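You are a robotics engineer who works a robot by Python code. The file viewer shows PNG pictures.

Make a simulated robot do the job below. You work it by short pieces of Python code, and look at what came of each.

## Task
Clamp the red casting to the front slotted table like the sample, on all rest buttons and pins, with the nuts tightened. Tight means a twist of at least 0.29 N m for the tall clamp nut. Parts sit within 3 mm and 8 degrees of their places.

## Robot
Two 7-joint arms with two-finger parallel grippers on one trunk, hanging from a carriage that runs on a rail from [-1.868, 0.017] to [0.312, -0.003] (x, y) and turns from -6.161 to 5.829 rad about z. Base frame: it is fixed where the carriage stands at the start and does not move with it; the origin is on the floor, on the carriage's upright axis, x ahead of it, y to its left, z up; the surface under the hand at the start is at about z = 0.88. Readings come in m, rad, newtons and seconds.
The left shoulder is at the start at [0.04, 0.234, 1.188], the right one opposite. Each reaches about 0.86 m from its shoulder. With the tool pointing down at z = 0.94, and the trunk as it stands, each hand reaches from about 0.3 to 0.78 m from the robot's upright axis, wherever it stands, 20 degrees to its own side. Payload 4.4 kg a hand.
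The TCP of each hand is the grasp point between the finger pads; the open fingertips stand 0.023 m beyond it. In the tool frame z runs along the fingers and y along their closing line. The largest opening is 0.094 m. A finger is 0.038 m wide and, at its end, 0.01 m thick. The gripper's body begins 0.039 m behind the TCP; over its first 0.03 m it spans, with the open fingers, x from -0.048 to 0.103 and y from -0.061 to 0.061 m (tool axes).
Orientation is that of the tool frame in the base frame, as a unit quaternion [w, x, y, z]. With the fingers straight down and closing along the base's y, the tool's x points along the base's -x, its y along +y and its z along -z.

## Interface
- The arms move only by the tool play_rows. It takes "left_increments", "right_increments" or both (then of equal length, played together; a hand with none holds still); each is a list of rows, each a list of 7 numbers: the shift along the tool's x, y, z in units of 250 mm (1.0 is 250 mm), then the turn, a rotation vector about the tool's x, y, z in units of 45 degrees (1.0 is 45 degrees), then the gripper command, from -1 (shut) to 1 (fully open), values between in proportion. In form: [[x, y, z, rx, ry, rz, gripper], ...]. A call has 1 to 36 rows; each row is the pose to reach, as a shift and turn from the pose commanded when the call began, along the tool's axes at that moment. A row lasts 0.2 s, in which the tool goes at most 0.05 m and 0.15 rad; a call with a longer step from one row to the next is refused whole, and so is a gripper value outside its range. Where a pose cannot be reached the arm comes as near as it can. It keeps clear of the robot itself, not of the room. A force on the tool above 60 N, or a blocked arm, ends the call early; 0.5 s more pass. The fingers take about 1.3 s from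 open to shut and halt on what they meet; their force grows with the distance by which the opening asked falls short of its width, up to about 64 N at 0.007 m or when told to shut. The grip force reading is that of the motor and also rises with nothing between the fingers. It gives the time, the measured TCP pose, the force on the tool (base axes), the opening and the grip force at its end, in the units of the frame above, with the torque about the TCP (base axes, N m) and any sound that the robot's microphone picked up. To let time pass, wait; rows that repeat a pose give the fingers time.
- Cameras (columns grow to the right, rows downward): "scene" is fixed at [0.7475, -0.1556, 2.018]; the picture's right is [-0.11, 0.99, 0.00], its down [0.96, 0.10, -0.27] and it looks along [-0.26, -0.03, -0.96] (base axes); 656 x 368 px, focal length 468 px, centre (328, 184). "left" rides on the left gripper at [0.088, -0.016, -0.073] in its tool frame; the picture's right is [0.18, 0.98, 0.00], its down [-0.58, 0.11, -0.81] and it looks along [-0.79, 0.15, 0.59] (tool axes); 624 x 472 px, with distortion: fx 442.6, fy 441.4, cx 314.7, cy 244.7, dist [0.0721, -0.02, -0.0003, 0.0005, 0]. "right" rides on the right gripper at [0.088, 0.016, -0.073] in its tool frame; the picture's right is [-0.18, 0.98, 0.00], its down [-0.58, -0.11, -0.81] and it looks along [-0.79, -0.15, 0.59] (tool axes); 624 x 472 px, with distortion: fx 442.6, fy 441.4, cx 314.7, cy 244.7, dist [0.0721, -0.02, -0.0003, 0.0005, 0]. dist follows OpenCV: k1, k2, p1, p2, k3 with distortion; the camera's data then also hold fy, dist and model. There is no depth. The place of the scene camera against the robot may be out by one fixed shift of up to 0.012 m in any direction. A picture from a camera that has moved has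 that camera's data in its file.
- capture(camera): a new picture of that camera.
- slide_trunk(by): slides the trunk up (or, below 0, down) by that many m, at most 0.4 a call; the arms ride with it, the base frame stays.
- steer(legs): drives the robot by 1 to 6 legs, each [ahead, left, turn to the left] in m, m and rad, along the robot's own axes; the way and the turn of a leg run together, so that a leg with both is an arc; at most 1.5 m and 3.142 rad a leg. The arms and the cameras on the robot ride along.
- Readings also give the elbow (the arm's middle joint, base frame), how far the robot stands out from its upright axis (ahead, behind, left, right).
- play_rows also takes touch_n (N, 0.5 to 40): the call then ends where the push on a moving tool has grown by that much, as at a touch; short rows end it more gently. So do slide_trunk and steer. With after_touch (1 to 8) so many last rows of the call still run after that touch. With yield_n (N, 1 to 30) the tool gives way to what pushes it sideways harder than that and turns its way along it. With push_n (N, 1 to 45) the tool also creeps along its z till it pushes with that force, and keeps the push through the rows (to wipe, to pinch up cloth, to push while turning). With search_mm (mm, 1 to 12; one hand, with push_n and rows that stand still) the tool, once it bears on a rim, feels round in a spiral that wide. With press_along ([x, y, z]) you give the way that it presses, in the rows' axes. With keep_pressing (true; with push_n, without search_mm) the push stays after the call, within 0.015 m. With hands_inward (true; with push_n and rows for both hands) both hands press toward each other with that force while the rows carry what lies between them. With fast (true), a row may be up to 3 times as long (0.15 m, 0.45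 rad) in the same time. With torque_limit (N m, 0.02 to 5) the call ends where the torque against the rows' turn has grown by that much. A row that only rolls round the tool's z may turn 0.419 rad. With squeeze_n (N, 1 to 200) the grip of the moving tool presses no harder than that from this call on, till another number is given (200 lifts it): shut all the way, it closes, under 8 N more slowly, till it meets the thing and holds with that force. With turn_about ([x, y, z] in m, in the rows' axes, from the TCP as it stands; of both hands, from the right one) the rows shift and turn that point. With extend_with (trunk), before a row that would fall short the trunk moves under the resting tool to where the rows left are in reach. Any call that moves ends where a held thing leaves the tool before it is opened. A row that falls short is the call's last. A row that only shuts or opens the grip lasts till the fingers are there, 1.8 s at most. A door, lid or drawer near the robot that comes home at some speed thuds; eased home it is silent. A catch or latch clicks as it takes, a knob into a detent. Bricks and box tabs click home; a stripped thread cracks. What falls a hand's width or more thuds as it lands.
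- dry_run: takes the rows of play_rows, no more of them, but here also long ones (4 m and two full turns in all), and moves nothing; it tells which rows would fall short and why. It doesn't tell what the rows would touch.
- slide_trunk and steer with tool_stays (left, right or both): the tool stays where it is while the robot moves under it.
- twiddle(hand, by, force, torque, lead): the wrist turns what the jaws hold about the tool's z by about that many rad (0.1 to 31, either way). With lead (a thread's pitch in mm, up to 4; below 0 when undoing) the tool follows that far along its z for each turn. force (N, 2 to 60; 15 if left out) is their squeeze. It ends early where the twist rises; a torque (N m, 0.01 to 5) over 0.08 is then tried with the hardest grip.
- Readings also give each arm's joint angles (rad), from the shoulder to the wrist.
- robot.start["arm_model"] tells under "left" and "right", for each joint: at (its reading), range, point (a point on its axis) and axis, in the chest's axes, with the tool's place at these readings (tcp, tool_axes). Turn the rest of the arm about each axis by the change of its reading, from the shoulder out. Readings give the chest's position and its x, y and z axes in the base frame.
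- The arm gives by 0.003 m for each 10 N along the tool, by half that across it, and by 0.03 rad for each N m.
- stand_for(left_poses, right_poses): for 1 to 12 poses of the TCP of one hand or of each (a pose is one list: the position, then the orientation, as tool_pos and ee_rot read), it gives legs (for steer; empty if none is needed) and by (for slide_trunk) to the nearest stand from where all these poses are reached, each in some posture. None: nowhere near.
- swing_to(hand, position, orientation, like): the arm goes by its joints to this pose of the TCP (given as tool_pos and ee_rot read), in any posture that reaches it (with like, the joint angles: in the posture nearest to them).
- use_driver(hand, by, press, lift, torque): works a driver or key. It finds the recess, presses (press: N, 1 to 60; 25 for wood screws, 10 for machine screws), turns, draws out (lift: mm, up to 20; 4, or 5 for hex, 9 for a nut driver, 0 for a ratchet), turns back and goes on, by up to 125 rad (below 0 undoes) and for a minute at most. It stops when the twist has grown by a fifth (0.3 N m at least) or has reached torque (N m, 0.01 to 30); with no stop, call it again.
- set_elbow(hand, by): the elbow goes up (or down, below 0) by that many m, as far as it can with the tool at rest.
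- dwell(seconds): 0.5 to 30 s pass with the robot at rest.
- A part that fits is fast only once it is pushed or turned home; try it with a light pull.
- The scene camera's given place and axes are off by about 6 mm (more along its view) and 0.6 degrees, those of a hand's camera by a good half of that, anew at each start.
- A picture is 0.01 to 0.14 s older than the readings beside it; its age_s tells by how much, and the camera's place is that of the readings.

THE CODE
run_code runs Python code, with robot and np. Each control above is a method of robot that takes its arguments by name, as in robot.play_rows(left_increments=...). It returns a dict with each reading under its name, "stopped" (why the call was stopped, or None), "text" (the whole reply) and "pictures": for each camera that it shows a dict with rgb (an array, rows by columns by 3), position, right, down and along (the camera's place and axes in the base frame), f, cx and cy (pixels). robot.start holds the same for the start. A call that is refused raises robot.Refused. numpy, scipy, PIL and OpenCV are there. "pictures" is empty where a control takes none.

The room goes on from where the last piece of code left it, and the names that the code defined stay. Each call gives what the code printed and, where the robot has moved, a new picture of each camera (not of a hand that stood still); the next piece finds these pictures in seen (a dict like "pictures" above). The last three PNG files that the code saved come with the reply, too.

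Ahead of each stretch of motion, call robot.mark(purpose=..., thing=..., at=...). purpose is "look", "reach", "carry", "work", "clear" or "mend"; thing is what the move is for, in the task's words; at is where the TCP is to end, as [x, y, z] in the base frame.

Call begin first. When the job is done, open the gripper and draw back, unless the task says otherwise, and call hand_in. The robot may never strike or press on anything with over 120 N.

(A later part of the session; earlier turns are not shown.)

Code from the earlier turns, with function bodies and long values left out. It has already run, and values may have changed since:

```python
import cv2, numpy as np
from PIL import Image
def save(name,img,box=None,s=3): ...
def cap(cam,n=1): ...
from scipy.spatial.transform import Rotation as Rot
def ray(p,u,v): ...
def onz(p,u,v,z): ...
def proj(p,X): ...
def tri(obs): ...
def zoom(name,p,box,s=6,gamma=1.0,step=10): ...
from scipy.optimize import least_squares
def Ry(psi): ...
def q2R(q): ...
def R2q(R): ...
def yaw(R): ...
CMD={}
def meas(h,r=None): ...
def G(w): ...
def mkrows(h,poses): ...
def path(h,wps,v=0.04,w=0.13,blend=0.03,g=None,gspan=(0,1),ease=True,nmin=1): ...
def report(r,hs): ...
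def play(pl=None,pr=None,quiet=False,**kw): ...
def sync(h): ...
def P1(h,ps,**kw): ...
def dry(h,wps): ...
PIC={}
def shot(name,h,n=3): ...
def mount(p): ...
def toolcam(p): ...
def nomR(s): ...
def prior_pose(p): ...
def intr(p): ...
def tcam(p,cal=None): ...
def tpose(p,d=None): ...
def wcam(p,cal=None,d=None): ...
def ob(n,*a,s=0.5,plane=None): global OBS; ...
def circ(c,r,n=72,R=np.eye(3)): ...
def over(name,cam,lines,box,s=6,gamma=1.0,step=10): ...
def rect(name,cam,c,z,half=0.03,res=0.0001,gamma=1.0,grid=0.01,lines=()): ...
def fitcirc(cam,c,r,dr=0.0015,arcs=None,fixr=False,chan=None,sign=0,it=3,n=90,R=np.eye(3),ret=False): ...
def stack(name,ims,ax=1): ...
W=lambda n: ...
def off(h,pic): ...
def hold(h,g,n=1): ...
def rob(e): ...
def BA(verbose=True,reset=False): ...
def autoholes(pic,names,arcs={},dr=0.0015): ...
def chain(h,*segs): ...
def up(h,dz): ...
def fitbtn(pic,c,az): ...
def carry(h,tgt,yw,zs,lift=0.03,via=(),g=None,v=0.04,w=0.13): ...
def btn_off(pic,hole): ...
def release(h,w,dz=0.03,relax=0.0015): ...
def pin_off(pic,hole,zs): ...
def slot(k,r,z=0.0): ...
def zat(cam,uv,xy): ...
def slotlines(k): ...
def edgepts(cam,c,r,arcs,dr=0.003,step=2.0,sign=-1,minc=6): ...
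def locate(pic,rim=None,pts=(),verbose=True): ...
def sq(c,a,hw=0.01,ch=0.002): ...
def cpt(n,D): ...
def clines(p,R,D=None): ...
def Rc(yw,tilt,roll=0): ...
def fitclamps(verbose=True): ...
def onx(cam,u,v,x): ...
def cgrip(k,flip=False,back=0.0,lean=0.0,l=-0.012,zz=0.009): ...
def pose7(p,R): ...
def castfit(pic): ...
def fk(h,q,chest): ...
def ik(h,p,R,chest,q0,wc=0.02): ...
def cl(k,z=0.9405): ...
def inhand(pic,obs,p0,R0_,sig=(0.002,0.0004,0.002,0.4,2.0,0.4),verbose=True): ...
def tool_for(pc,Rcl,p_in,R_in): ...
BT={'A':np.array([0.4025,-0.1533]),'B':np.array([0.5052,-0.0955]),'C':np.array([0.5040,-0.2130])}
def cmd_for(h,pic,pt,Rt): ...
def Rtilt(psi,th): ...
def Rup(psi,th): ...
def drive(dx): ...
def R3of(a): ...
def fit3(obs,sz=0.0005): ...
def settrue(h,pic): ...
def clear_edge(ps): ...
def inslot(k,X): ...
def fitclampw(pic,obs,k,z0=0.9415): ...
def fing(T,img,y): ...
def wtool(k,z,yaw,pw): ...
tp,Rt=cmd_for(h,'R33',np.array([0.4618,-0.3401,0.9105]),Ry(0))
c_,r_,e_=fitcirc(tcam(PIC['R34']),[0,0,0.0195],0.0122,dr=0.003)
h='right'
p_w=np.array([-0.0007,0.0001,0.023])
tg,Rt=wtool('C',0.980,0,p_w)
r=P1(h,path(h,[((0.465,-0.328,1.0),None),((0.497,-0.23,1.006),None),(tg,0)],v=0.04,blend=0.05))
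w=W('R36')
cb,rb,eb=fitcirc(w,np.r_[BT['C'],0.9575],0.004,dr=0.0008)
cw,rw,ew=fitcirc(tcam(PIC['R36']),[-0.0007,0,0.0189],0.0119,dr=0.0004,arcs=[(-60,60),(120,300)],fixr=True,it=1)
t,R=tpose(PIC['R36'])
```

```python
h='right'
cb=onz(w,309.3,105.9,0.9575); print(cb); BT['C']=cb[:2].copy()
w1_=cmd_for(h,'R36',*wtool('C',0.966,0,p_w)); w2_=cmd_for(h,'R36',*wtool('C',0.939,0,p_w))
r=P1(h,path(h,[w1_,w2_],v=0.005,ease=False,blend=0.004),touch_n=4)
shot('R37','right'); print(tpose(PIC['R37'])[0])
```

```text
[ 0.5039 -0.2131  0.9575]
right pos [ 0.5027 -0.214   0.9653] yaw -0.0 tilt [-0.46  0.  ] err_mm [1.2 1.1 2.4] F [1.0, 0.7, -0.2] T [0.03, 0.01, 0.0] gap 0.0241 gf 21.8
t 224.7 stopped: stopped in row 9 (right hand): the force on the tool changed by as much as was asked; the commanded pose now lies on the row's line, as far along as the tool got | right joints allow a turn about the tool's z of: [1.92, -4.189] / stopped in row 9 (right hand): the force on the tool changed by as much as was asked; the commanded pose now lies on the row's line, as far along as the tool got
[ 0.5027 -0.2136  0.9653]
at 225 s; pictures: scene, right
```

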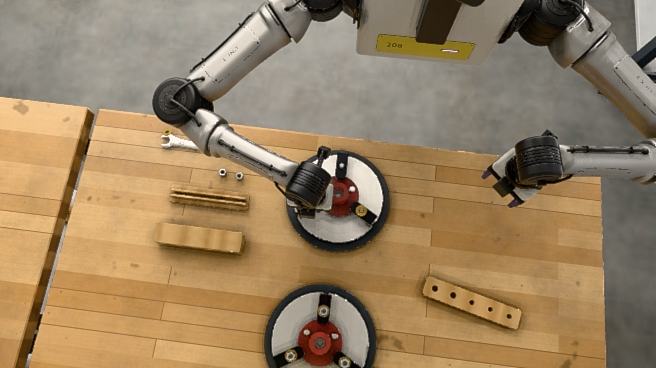

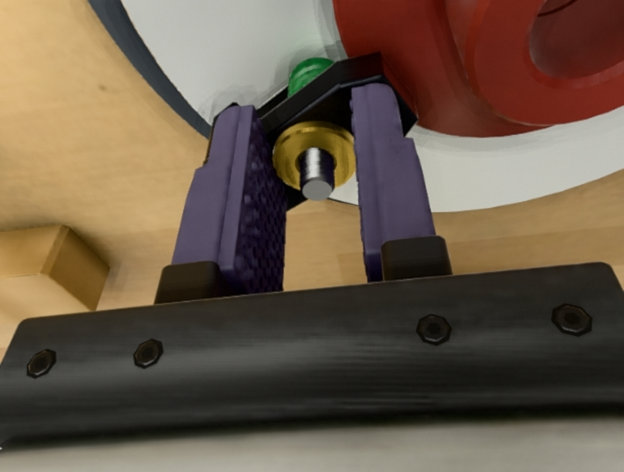

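```python
h='right'
p=CMD[h]['p']
robot.mark(purpose='clear',thing='washer',at=[float(p[0]),float(p[1]),float(p[2]+0.04)])
r=P1(h,chain(h,lambda:hold(h,G(0.036)),lambda:path(h,[(up(h,0.04),None)],v=0.025)))
shot('R38','right'); shot('S7','scene')
a=zoom(None,PIC['R11'],(0,90,120,200),s=6)
b=zoom(None,PIC['S7'],(150,118,210,173),s=12)
Image.fromarray(np.hstack([a,b])).save('a.png')
print(W('R11')['position'])
rect('b.png',W('R11'),[0.36,-0.6],0.886,half=0.05,res=0.00015)
```

```text
right pos [ 0.5021 -0.214   1.0061] yaw -0.0 tilt [-0.46  0.  ] err_mm [-0.6  0.   0.8] F [-0.3, 0.9, -0.5] T [-0.02, 0.01, 0.05] gap 0.036 gf 0.1
t 226.3 stopped: None | right joints allow a turn about the tool's z of: [1.745, -4.189]
[ 0.1841 -0.4692  1.0208]
at 226 s; pictures: scene, right, a.png, b.png
```

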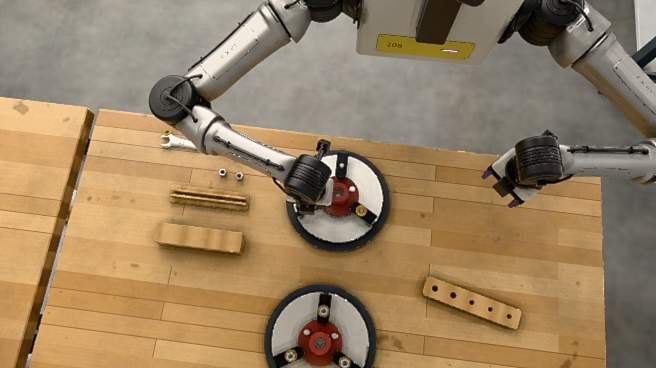

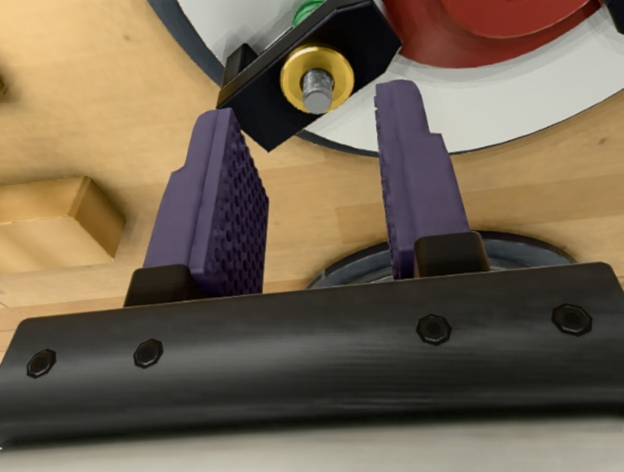

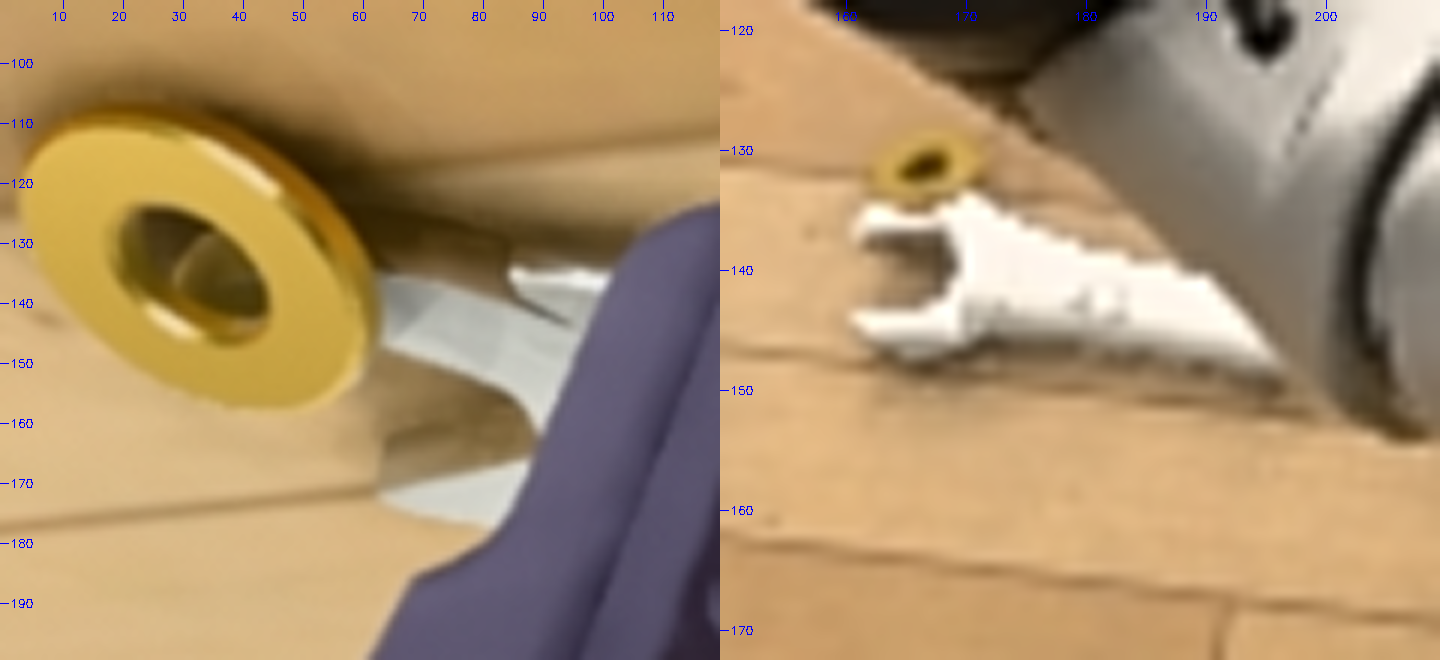

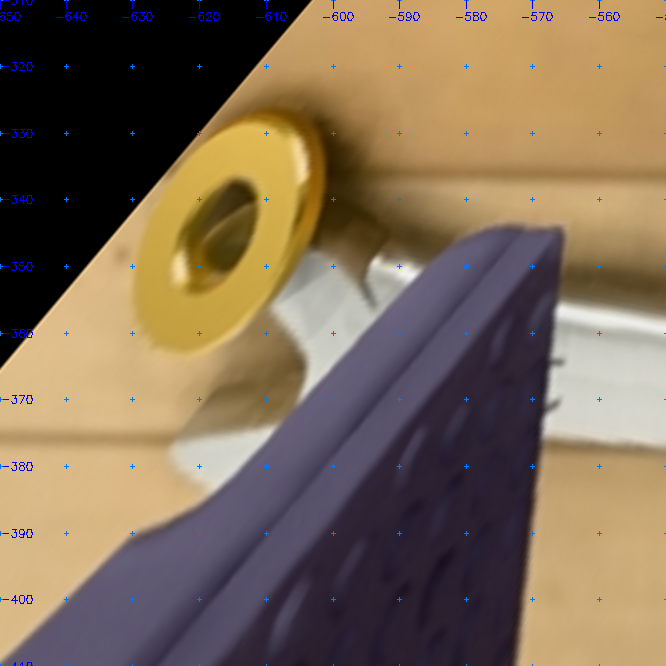

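```python
def Rn(az,tl):
    # washer axes: top normal leans by tl deg toward azimuth az; local x = downhill, z = normal
    return Rot.from_euler('z',az,degrees=True).as_matrix()@Rot.from_euler('y',tl,degrees=True).as_matrix()
def onplane(w,u,v,c,n):
    a=onz(w,u,v,0.0)-w['position']; return w['position']+a*((c-w['position'])@n)/(a@n)
def fitwasher(obs,x0,bench=0.0003):
    def f(x):
        R=Rn(x[3],x[4]); res=[]
        for pic,rr,dz,pts in obs:
            w=W(pic); c=x[:3]+R[:,2]*dz
            res+=[(np.linalg.norm(onplane(w,u,v,c,R[:,2])-c)-rr)/0.0002 for u,v in pts]
        t=np.radians(x[4]); low=min(x[2]-0.004*np.cos(t)-0.0119*np.sin(t),x[2]-0.0034*np.cos(t)-0.0125*np.sin(t))
        return np.r_[rob(np.array(res)),(low-0.8806)/bench]
    s=least_squares(f,x0,x_scale=[.001]*3+[3,3]); print(np.round(s.x,4),np.round(s.fun,1)); return s.x
o11=[('R11',0.0119,0,[(3,126),(6,118),(12,113),(20,110.5),(30,112.5),(40,118.5),(50,129),(56.5,139),(59,148),(55,155.5),(45,157.5),(35,155.5),(20,148),(10,139)]),
     ('R11',0.0059,0,[(17.5,130),(24,123.3),(35,126),(44.5,137),(44,144),(37,147.5),(25,144)])]
xw=fitwasher(o11,[0.342,-0.618,0.889,196,28])
R=Rn(xw[3],xw[4]); over('a.png',W('R11'),[circ(xw[:3],0.0119,R=R),circ(xw[:3],0.0059,R=R),circ(xw[:3]-R[:,2]*0.0034,0.0125,R=R)],(0,90,120,200),s=7)
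over('b.png',W('S7'),[circ(xw[:3],0.0119,R=R)],(150,118,210,173),s=12)
```

```text
[  0.3407  -0.6132   0.8896 195.8341  27.6964] [ 1.2 -2.9 -3.   0.3  1.9  0.5 -2.6 -1.8  0.6  0.7 -1.5 -2.4 -1.3  0.4  0.2 -0.2  1.9  0.7 -0.5  1.9  4.7 -0.3]
at 226 s; pictures: a.png, b.png
```

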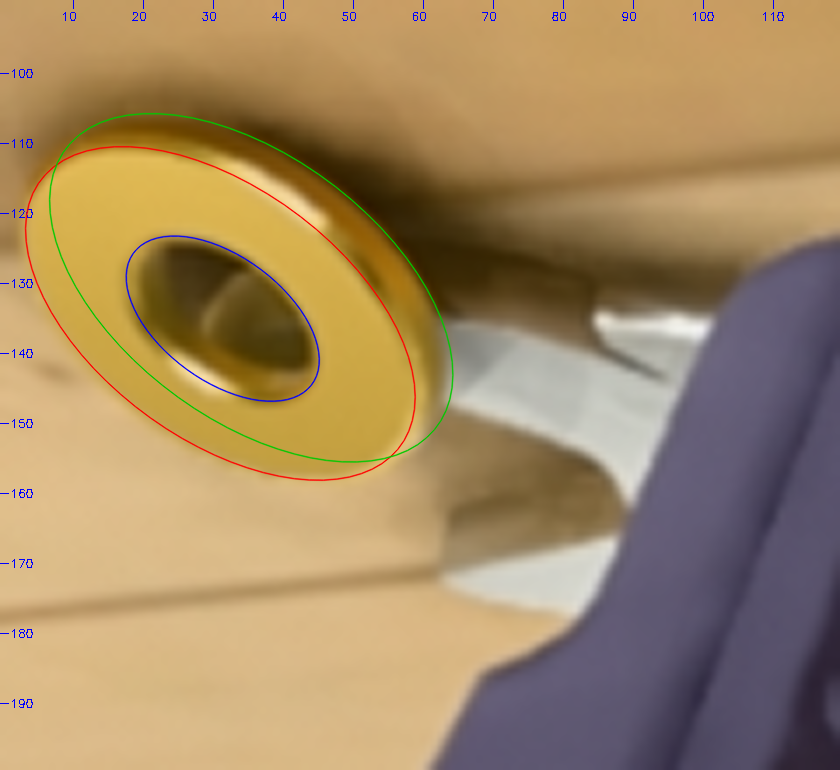

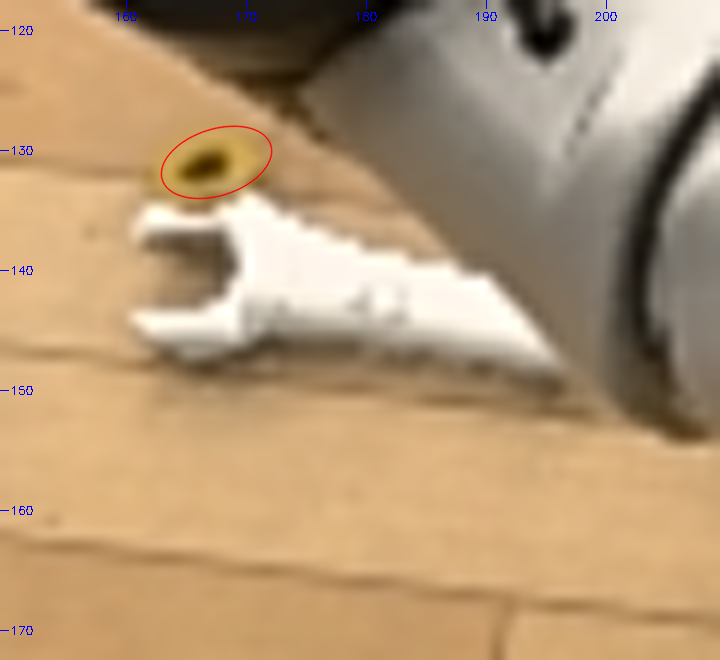

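```python
h='right'
cw3=np.array([0.341,-0.6142,0.8896]); Rt3=Rn(196,28)@np.diag([1,-1,-1.])
hov=cw3-Rt3@np.array([0.007,0,0.019+0.042]); gr=cw3-Rt3@np.array([0.007,0,0.019])
print(hov,gr,Rt3)
dry(h,[((0.42,-0.42,1.0),8),(hov,Rt3),(gr,Rt3),(hov,Rt3),((0.39,-0.4,1.0),8),((0.4025,-0.1533,1.0),0)])
for nm,pt in [('body',[0.103,0.061,-0.039]),('body',[0.103,-0.061,-0.039]),('cam',[0.088,0.016,-0.073]),('back',[-0.048,0,-0.039]),('tip',[0.019,0,0.023])]: print(nm,gr+Rt3@np.array(pt))
```

```text
[ 0.3194 -0.6204  0.9467] [ 0.3384 -0.615   0.9097] [[-0.8487 -0.2756  0.4513]
 [-0.2434  0.9613  0.1294]
 [-0.4695  0.     -0.8829]]
every row is in reach
body [ 0.2165 -0.5864  0.8957]
body [ 0.2502 -0.7037  0.8957]
cam [ 0.2263 -0.6304  0.9328]
back [ 0.3615 -0.6083  0.9666]
tip [ 0.3326 -0.6166  0.8804]
at 226 s; pictures: scene
```

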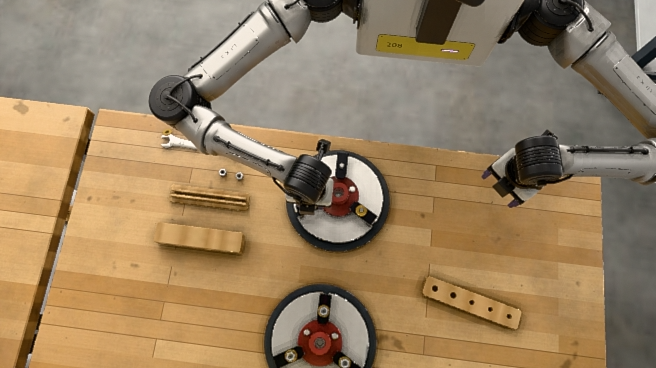

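```python
h='right'
robot.mark(purpose='reach',thing='washer',at=[float(a) for a in gr])
Rm=Rn(190,14)@np.diag([1,-1,-1.])
r=P1(h,path(h,[((0.42,-0.41,1.01),Rm),(hov+Rt3[:,2]*-0.035,Rt3),(hov,Rt3)],v=0.042,blend=0.06))
shot('R39','right')
```

```text
right pos [ 0.3185 -0.6197  0.9465] yaw 16.1 tilt [26.1   7.51] err_mm [-0.9  0.7 -0.2] F [-0.2, -0.9, -0.4] T [0.02, 0.01, 0.01] gap 0.036 gf 0.0
t 229.4 stopped: None | right joints allow a turn about the tool's z of: [4.363, -2.443]
at 229 s; pictures: scene, right
```

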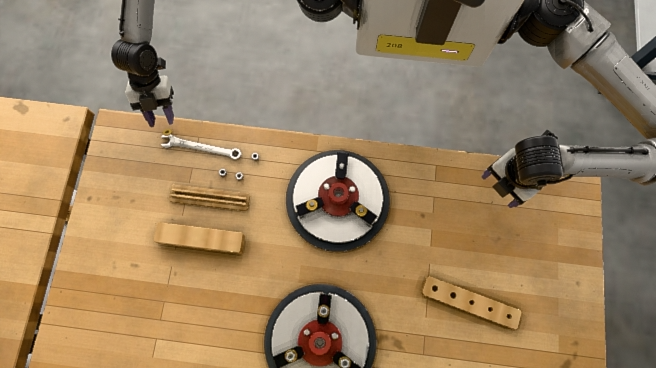

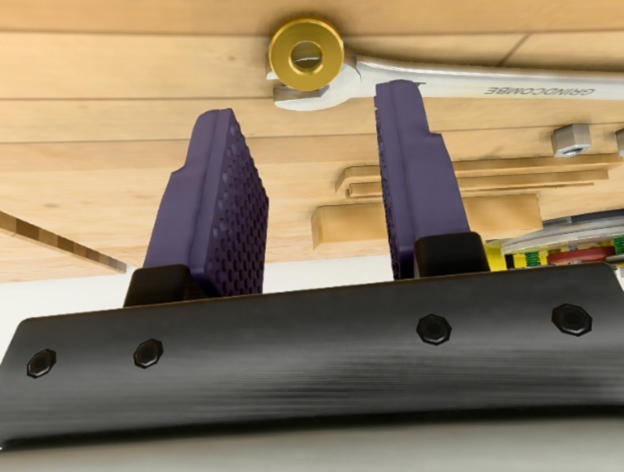

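```python
shot('S8','scene')
w=W('R39'); print(tpose(PIC['R39'])[0],off('right','R39'))
R=Rn(196,28)
c1,r1,e1=fitcirc(w,cw3,0.0119,dr=0.001,R=R); print(c1,r1,e1)
a=over(None,w,[circ(c1,r1,R=R),circ(c1,0.0059,R=R),circ(c1-R[:,2]*0.0034,0.0125,R=R),circ(c1-R[:,2]*0.0034,0.0053,R=R)],(255,0,395,120),s=8)
Image.fromarray(a).save('a.png'); zoom('b.png',PIC['R39'],(255,0,395,120),s=8)
```

```text
[ 0.3184 -0.6192  0.9467] [ 0.001  -0.0012  0.    ]
[ 0.3409 -0.6142  0.8895] 0.012391942524031627 9.515212585654593e-05
at 229 s; pictures: a.png, b.png
```

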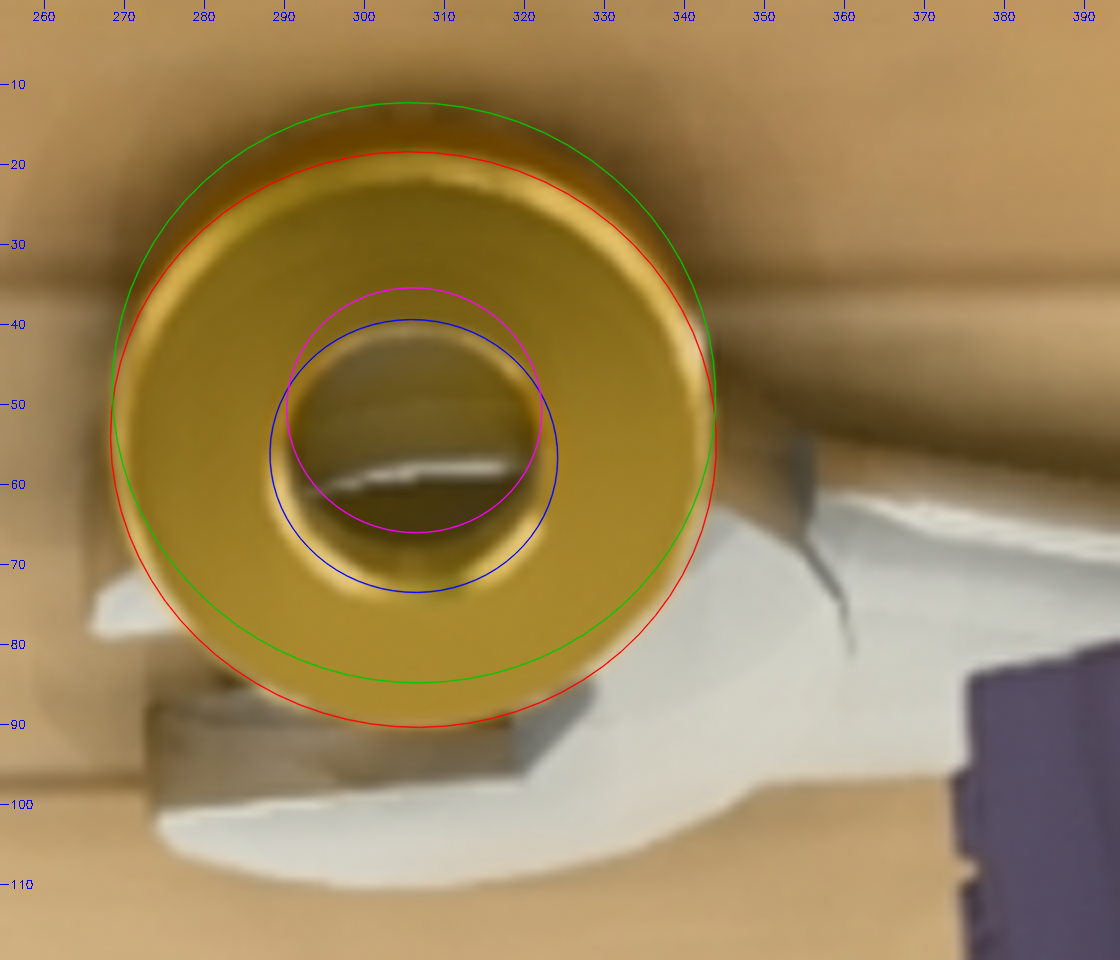

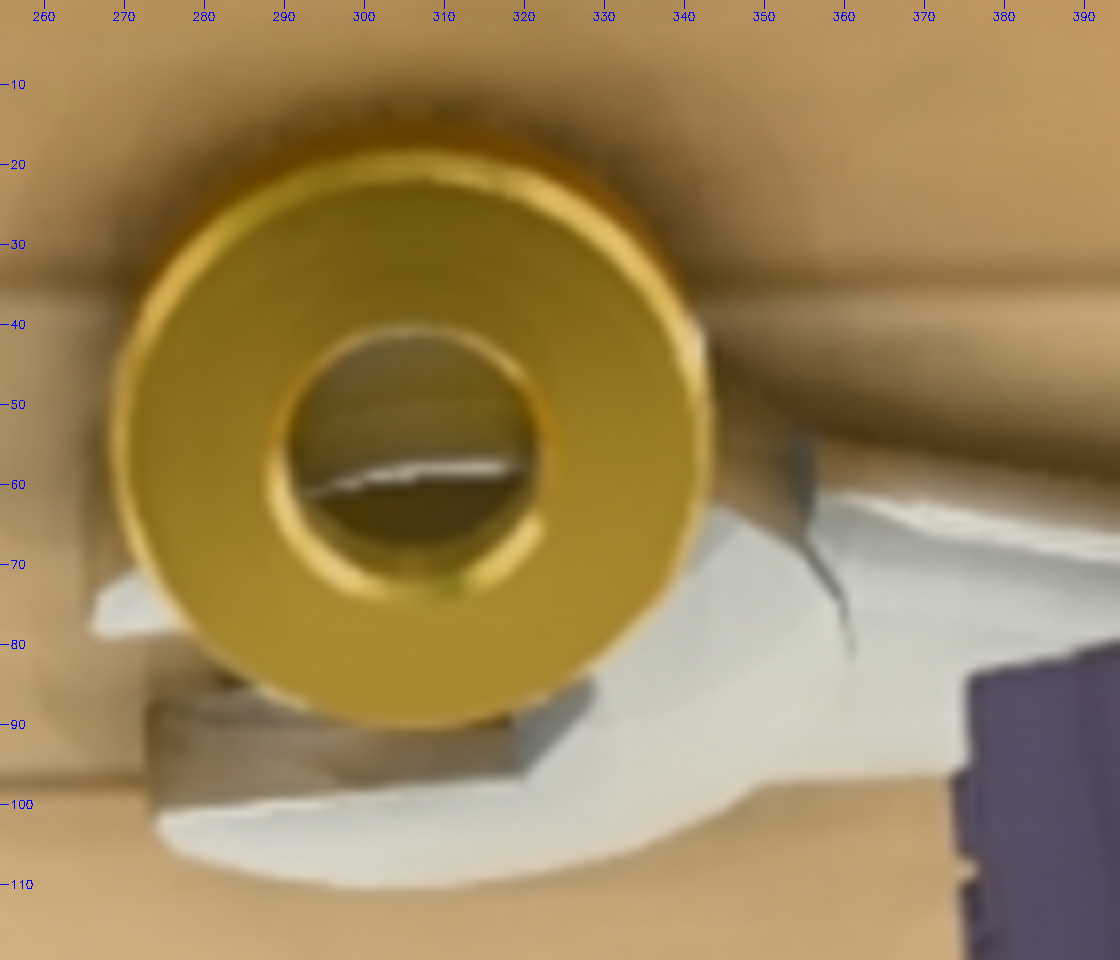

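```python
h='right'
o39=[('R39',0.0119,0,[(306,22),(320,24.5),(333,33),(341.3,52),(337.5,72),(325,84.5),(307,90.3),(288,85),(276,73),(270.8,55),(274.5,39),(288,26.3)]),
     ('R39',0.0059,0,[(306,40),(288,57),(306,74.3),(324.3,57)])]
xw=fitwasher(o39+[(o11[0][0],o11[0][1],o11[0][2],o11[0][3][::2])],[0.341,-0.614,0.8895,196,28])
Rt3=Rn(xw[3],xw[4])@np.diag([1,-1,-1.]); gr=xw[:3]-Rt3@np.array([0.007,0,0.019]); print(gr, gr+Rt3@[0.019,0,0.023])
```

```text
[  0.3419  -0.6141   0.8892 196.8314  26.6944] [-0.5 -0.1  0.1 -1.2 -0.6  0.   2.1  1.3 -0.4 -1.  -0.1 -0.4  0.9  0.7  0.8  0.3  1.4 -1.   4.1 -0.8  0.1 -2.7 -2.1 -1.1]
[ 0.3397 -0.6147  0.9093] [ 0.3334 -0.6167  0.8802]
at 229 s; pictures: none, as the robot has not moved
```

```python
h='right'
Rt3=Rn(196.5,27)@np.diag([1,-1,-1.]); cw3=np.array([0.3416,-0.6141,0.8893]); gr=cw3-Rt3@np.array([0.007,0,0.019])
tp,Rt=cmd_for(h,'R39',gr-Rt3[:,2]*0.008,Rt3)
r=P1(h,path(h,[(tp,Rt)],v=0.016))
r=P1(h,path(h,[(tp+Rt3[:,2]*0.0105,Rt)],v=0.003,ease=False),touch_n=2.5)
shot('R40','right'); print(tpose(PIC['R40'])[0],gr)
T=tcam(PIC['R40'])
c_,r_,e_=fitcirc(T,[0.007,0,0.0195],0.0124,dr=0.002); print('in tool',c_,r_,e_)
over('a.png',T,[circ(c_,r_),np.array([[0.019,-0.018,0.023],[-0.019,-0.018,0.023]]),np.array([[0.019,0.018,0.023],[-0.019,0.018,0.023]])],(210,60,410,220),s=5)
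```

```text
right pos [ 0.3358 -0.6178  0.9156] yaw 15.9 tilt [24.95  7.43] err_mm [-1.1 -0.8 -1. ] F [0.3, 0.4, 0.5] T [0.01, 0.0, 0.01] gap 0.036 gf 0.0
t 230.7 stopped: None | right joints allow a turn about the tool's z of: [4.363, -2.443]
right pos [ 0.338  -0.6139  0.9096] yaw 16.0 tilt [24.95  7.35] err_mm [-3.4  1.7  2.4] F [-0.1, 1.1, 1.0] T [-0.01, 0.03, -0.02] gap 0.036 gf 0.0
t 232.1 stopped: stopped in row 4 (right hand): the force on the tool changed by as much as was asked; the commanded pose now lies on the row's line, as far along as the tool got | right joints allow a turn about the tool's z of: [4.363, -2.443] / stopped in row 4 (right hand): the force on the tool changed by as much as was asked; the commanded pose now lies on the row's line, as far along as the tool got
[ 0.3386 -0.6145  0.9097] [ 0.3393 -0.6148  0.9094]
in tool [ 0.007  -0.0013  0.0195] 0.012135791336507537 0.00011125110176412288
at 232 s; pictures: scene, right, a.png
```

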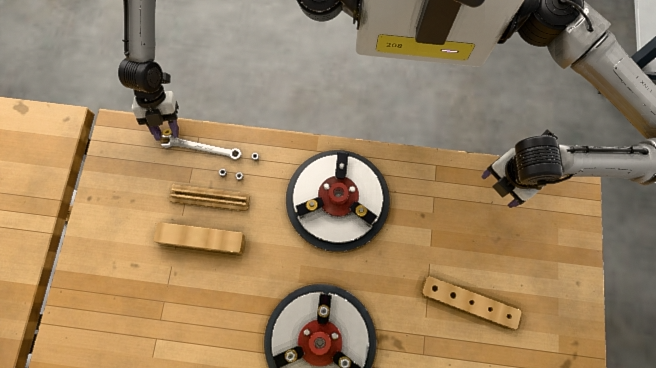

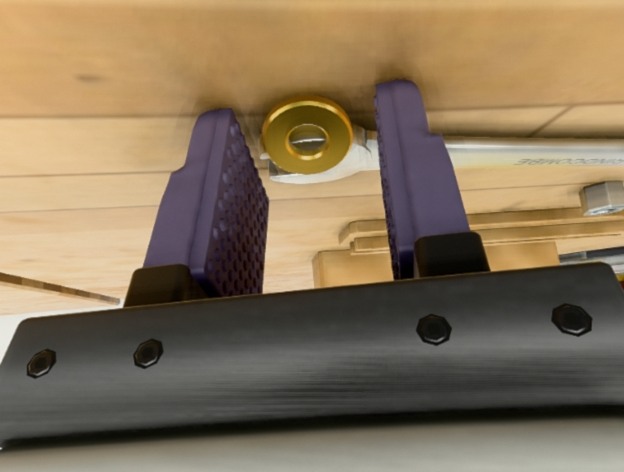

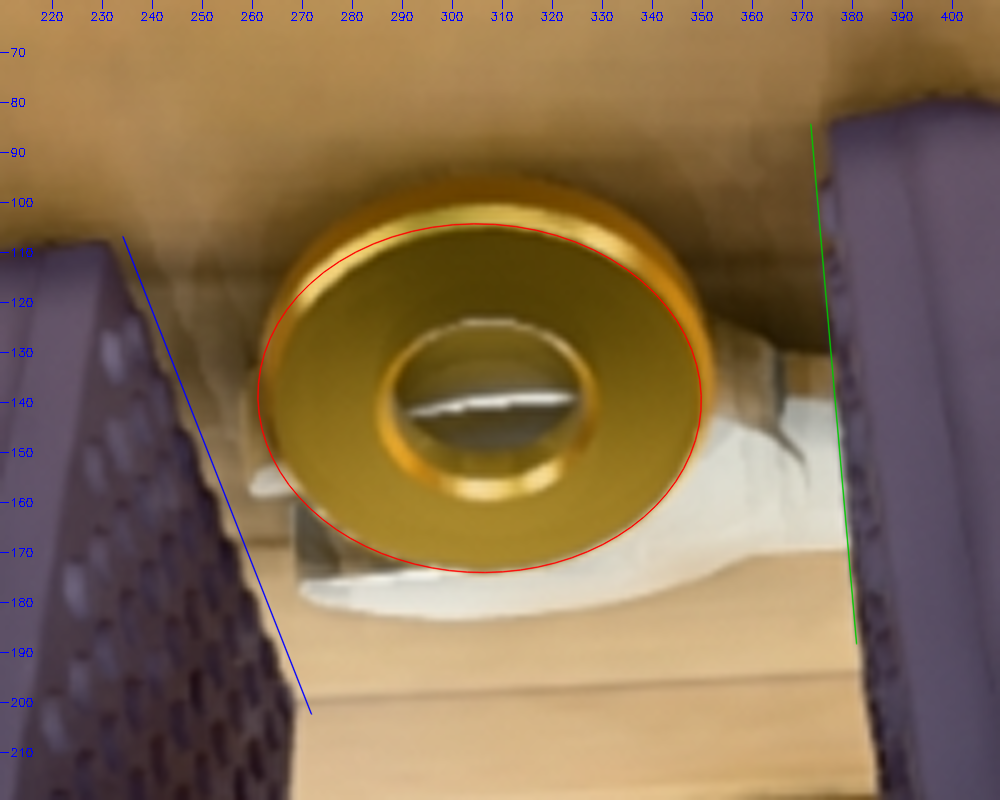

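```python
h='right'
r=P1(h,hold(h,-1),squeeze_n=25)
robot.mark(purpose='carry',thing='washer',at=[0.4095,-0.1533,0.965])
r=P1(h,path(h,[(CMD[h]['p']-Rt3[:,2]*0.02+[0,0,0.012],None)],v=0.02))
shot('R41','right'); T=tcam(PIC['R41'])
cw,rw,ew=fitcirc(T,[0.007,0,0.0189],0.0119,dr=0.0006,arcs=[(-60,60),(120,300)]); print('washer',cw,rw,ew)
over('a.png',T,[circ(cw,rw),circ(cw,0.0059),circ(cw+[0,0,0.0035],0.0053)],(250,80,370,190),s=6)
```

```text
right pos [ 0.338  -0.614   0.9096] yaw 16.2 tilt [24.81  7.5 ] err_mm [ 0.  -0.1  0. ] F [0.0, 0.2, -0.1] T [-0.03, -0.03, -0.02] gap 0.024 gf 22.3
t 233.5 stopped: None | right joints allow a turn about the tool's z of: [4.363, -2.443]
right pos [ 0.3306 -0.6171  0.9389] yaw 16.4 tilt [24.92  7.54] err_mm [ 1.3 -0.6 -0.5] F [-0.4, 0.1, -0.9] T [-0.03, -0.02, 0.03] gap 0.024 gf 21.5
t 234.6 stopped: None | right joints allow a turn about the tool's z of: [4.363, -2.443]
washer [ 0.0076 -0.0003  0.0189] 0.011842781339863172 0.00014993863071375256
at 235 s; pictures: scene, right, a.png
```

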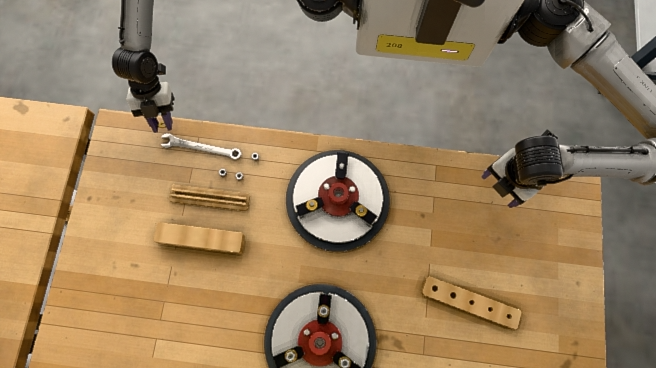

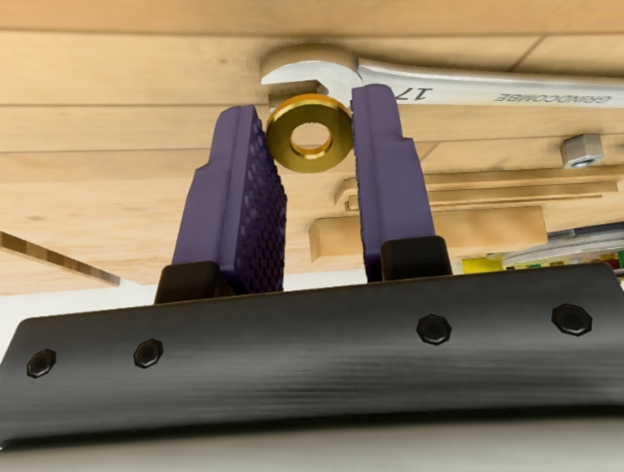

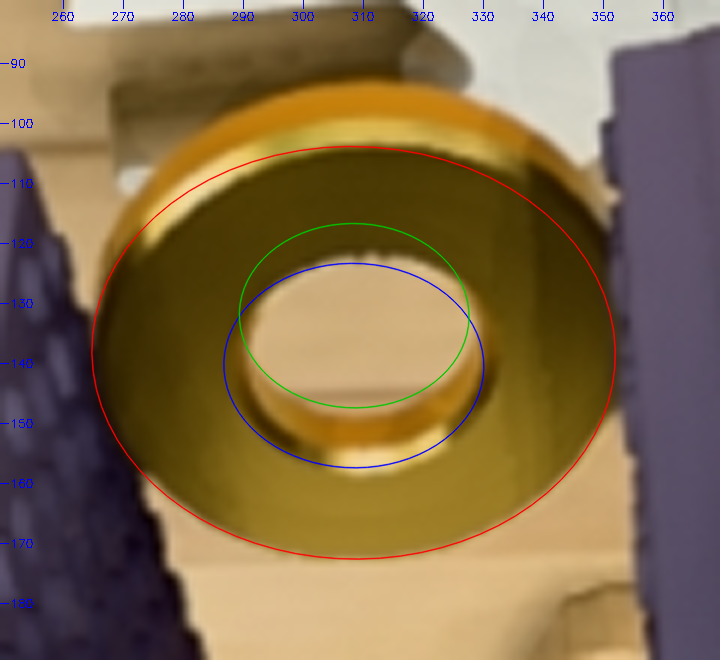

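```python
h='right'
p_w=np.array([0.0076,0.0001,0.023])
tg,Rt=wtool('A',0.980,0,p_w); print(tg)
r=P1(h,path(h,[((0.345,-0.56,0.995),Rn(195,22)@np.diag([1,-1,-1.])),((0.405,-0.25,1.008),0),(tg,0)],v=0.042,blend=0.06))
shot('R42','right')
```

```text
[ 0.4101 -0.1534  1.003 ]
right pos [ 0.4097 -0.1543  1.0028] yaw 0.3 tilt [ 0.   -0.11] err_mm [-0.4 -0.9 -0.2] F [0.1, 0.3, -0.6] T [0.01, -0.01, 0.01] gap 0.024 gf 22.0
t 237.8 stopped: None | right joints allow a turn about the tool's z of: [1.396, -4.538]
at 238 s; pictures: scene, right
```

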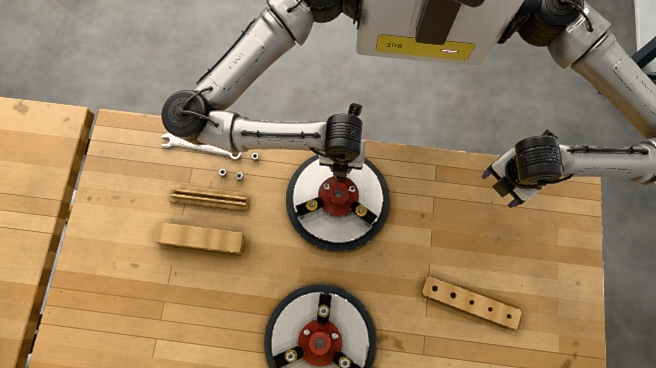

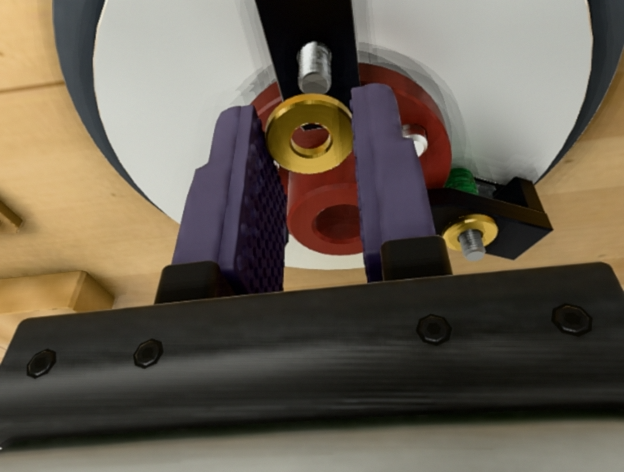

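```python
E=locate('R42',[(-135,-50),(-8,6),(75,125)])
w=W('R42'); T=tcam(PIC['R42'])
cb,rb,eb=fitcirc(w,np.r_[BT['A'],0.9575],0.004,dr=0.0012); print('bolt',cb,rb,eb)
t,R=tpose(PIC['R42']); print('hole now',t+R@p_w, off('right','R42'))
cw=p_w-[0,0,0.0041]
over('a.png',w,[circ(cb,rb),circ(t+R@cw,0.0119),circ(np.r_[BT['A'],0.9425],0.0058),circ(t+R@cw,0.0059),circ(t+R@(cw+[0,0,0.0035]),0.0053)],(240,25,400,185),s=6,gamma=0.7)
```

```text
R42 d [-0.1  0.4  0.3  0.1  0.3  0.1] n 61 rim rms mm 0.13 pts [] tcp [ 0.4096 -0.1542  1.0018]
bolt [ 0.4022 -0.1529  0.9575] 0.004586618864937383 0.0003420781435916798
hole now [ 0.402  -0.1542  0.9788] [0.0005 0.0008 0.0012]
at 238 s; pictures: a.png
```

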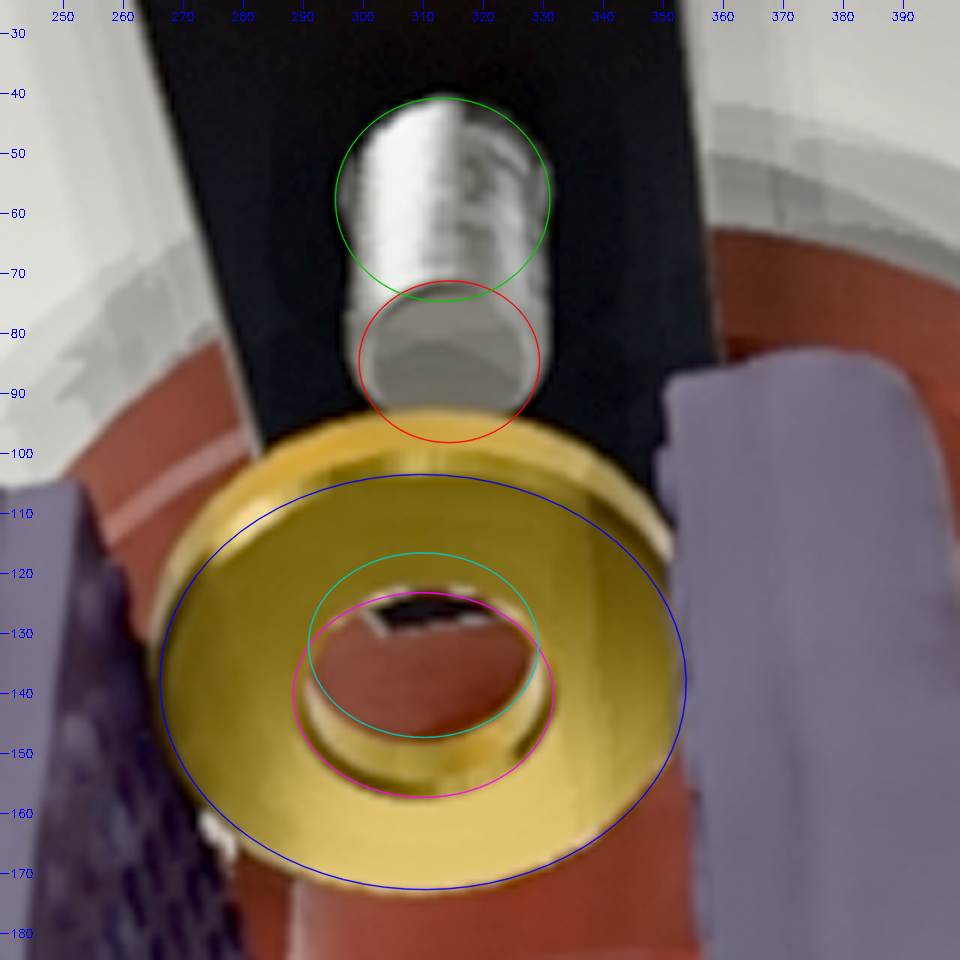

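```python
h='right'
cb=onz(w,314.3,84.7,0.9575); print(cb); BT['A']=cb[:2].copy()
w1_=cmd_for(h,'R42',*wtool('A',0.966,0,p_w)); w2_=cmd_for(h,'R42',*wtool('A',0.939,0,p_w))
r=P1(h,path(h,[w1_,w2_],v=0.005,ease=False,blend=0.004),touch_n=4)
shot('R43','right'); print(tpose(PIC['R43'])[0])
```

```text
[ 0.402  -0.1529  0.9575]
right pos [ 0.4095 -0.1544  0.965 ] yaw 0.3 tilt [ 0.   -0.11] err_mm [-0.7 -2.2  1.8] F [-0.2, -0.1, -0.7] T [0.0, 0.02, 0.04] gap 0.024 gf 22.6
t 240.1 stopped: stopped in row 8 (right hand): the force on the tool changed by as much as was asked; the commanded pose now lies on the row's line, as far along as the tool got | right joints allow a turn about the tool's z of: [1.396, -4.538] / stopped in row 8 (right hand): the force on the tool changed by as much as was asked; the commanded pose now lies on the row's line, as far along as the tool got
[ 0.4101 -0.1535  0.9652]
at 240 s; pictures: scene, right
```

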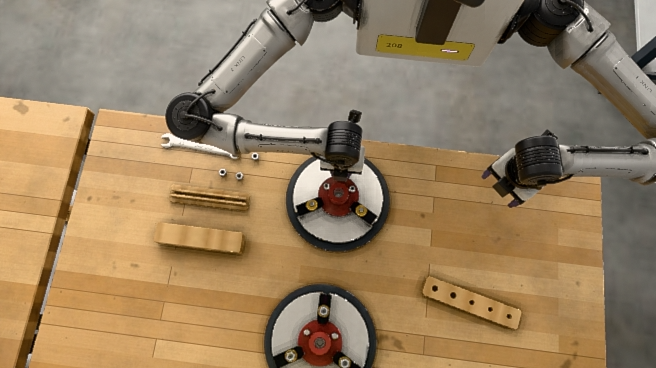

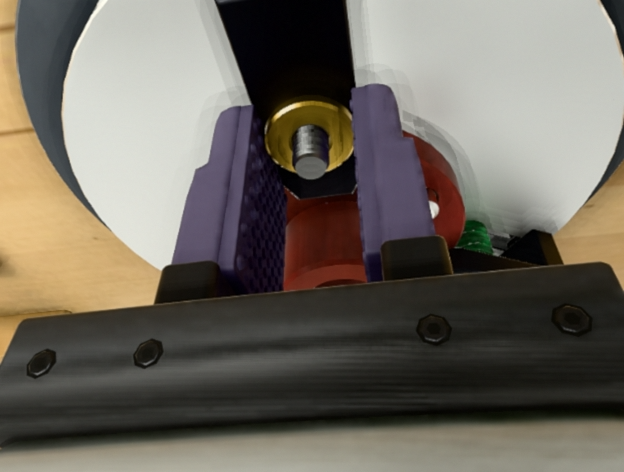

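```python
h='right'
p=CMD[h]['p']
robot.mark(purpose='clear',thing='washer',at=[float(p[0]),float(p[1]),float(p[2]+0.04)])
r=P1(h,chain(h,lambda:hold(h,G(0.034)),lambda:path(h,[(up(h,0.04),None)],v=0.025)))
shot('R44','right')
NU={'n1':np.array([0.4339,-0.4517,0.8956]),'n2':np.array([0.4387,-0.4083,0.8956]),'n3':np.array([0.381,-0.378,0.8956])}
for nn,X in NU.items():
    L=[]
    for k,p in PIC.items():
        if k[0] in 'LR':
            try:
                ww=W(k); uv=proj(ww,X); d=X-ww['position']
                if 0<uv[0]<624 and 0<uv[1]<280 and d@ww['along']/np.linalg.norm(d)>0.7: L.append((round(float(np.linalg.norm(d)),3),k,tuple(int(a) for a in uv)))
            except Exception as e: pass
    print(nn,sorted(L)[:9])
Image.fromarray(np.hstack([zoom(None,PIC['R33'],(35,5,145,115),s=6),zoom(None,PIC['R35'],(28,20,138,130),s=6)])).save('a.png')
```

```text
right pos [ 0.4098 -0.1526  1.0065] yaw -0.0 tilt [0.   0.23] err_mm [0.3 1.8 1.5] F [-0.3, -0.7, 0.2] T [-0.01, -0.02, -0.04] gap 0.0341 gf 0.0
t 241.7 stopped: None | right joints allow a turn about the tool's z of: [1.396, -4.538]
n1 [(0.277, 'R40', (605, 213)), (0.28, 'R11', (383, 201)), (0.291, 'R41', (584, 165)), (0.302, 'R39', (572, 153)), (0.366, 'L36', (57, 252))]
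n2 [(0.133, 'R34', (36, 163)), (0.153, 'R35', (73, 92)), (0.167, 'R33', (77, 67)), (0.29, 'R11', (454, 197)), (0.328, 'L16', (26, 257)), (0.329, 'L36', (73, 220))]
n3 [(0.251, 'R11', (539, 134)), (0.355, 'L30', (132, 266))]
at 242 s; pictures: scene, right, a.png
```

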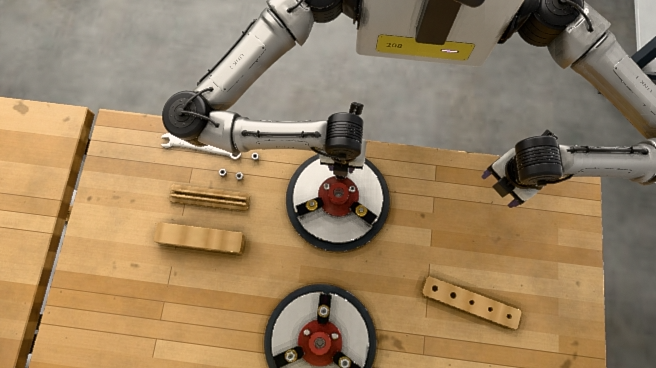

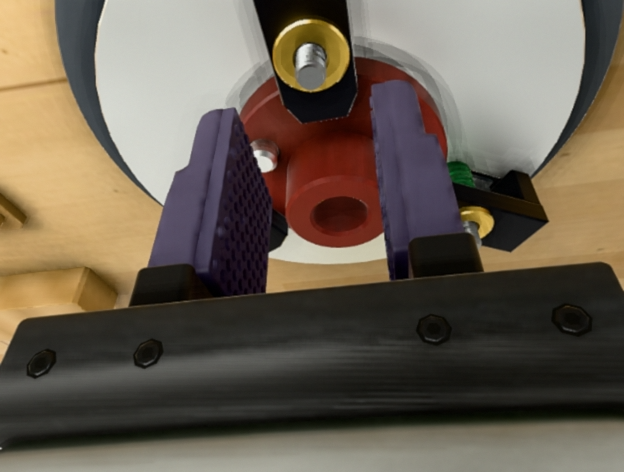

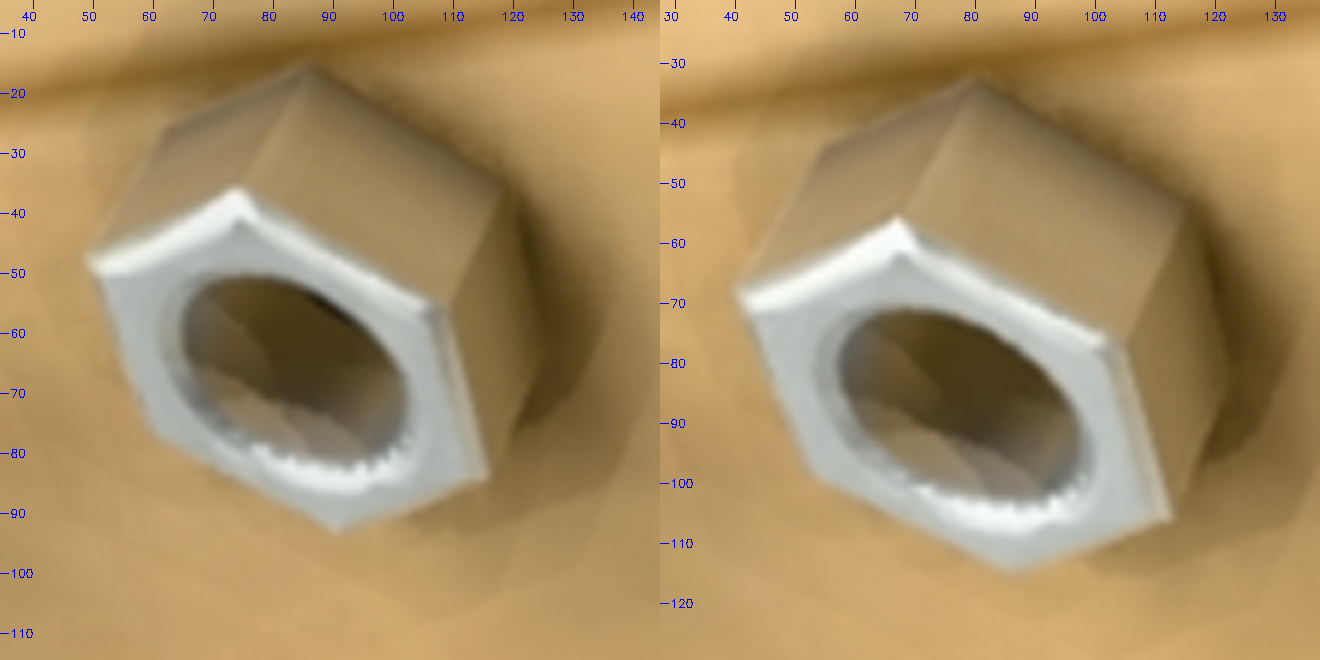

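```python
def hexv(c,ang,rc=0.00981,R=np.eye(3)):
    a=np.radians(ang+60*np.arange(7)); return np.array(c)+np.c_[rc*np.cos(a),rc*np.sin(a),0*a]@R.T
def fitnut(obs,x0,H=None,rc=None,zb=0.8812):
    """x: cx,cy,corner angle,H(top corner z above zb),rc ; obs: (pic,top pts,bottom pts)"""
    def f(x):
        res=[]
        for pic,tp,bt in obs:
            w=W(pic)
            for pts,z in((tp,zb+(H or x[3])),(bt,zb)):
                V=proj(w,hexv([x[0],x[1],z],x[2],rc or x[4]))
                for q in pts:
                    d=V-q; res+=list(d[np.argmin((d**2).sum(1))])
        return np.r_[res,(x[3]-0.0135)/0.01,(x[4]-0.0098)/0.01]
    best=min((least_squares(f,[x0[0],x0[1],a,0.0135,0.0098],x_scale=[.001,.001,5,.001,.001]) for a in (0,20,40)),key=lambda s:s.cost)
    x=best.x; x[2]%=60; print(np.round(x,4),'rms px %.2f'%np.sqrt(np.mean(best.fun**2))); return x
for o in [[('R33',[(73.8,35.5),(49,47.5),(109,56),(116,84),(90.5,93),(60.5,76.5)],[(86,15),(61.5,26),(118.5,36),(125,63)])],
          [('R35',[(67,55.5),(40,68),(105,77),(112.5,106),(86.5,115),(53,98)],[(80,32),(53.5,44),(115.5,53.5),(122.5,83)])]]:
    x2=fitnut(o,NU['n2'])
Image.fromarray(np.hstack([zoom(None,PIC['R11'],(505,95,575,165),s=9),zoom(None,PIC['R41'],(550,120,620,190),s=9)])).save('a.png')
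rect('b.png',W('S8'),[0.41,-0.41],0.894,half=0.07,res=0.0002)
```

```text
[ 0.44   -0.4079 41.0556  0.012   0.0097] rms px 0.50
[ 0.4389 -0.4079 41.2076  0.0119  0.0097] rms px 0.44
at 242 s; pictures: a.png, b.png
```

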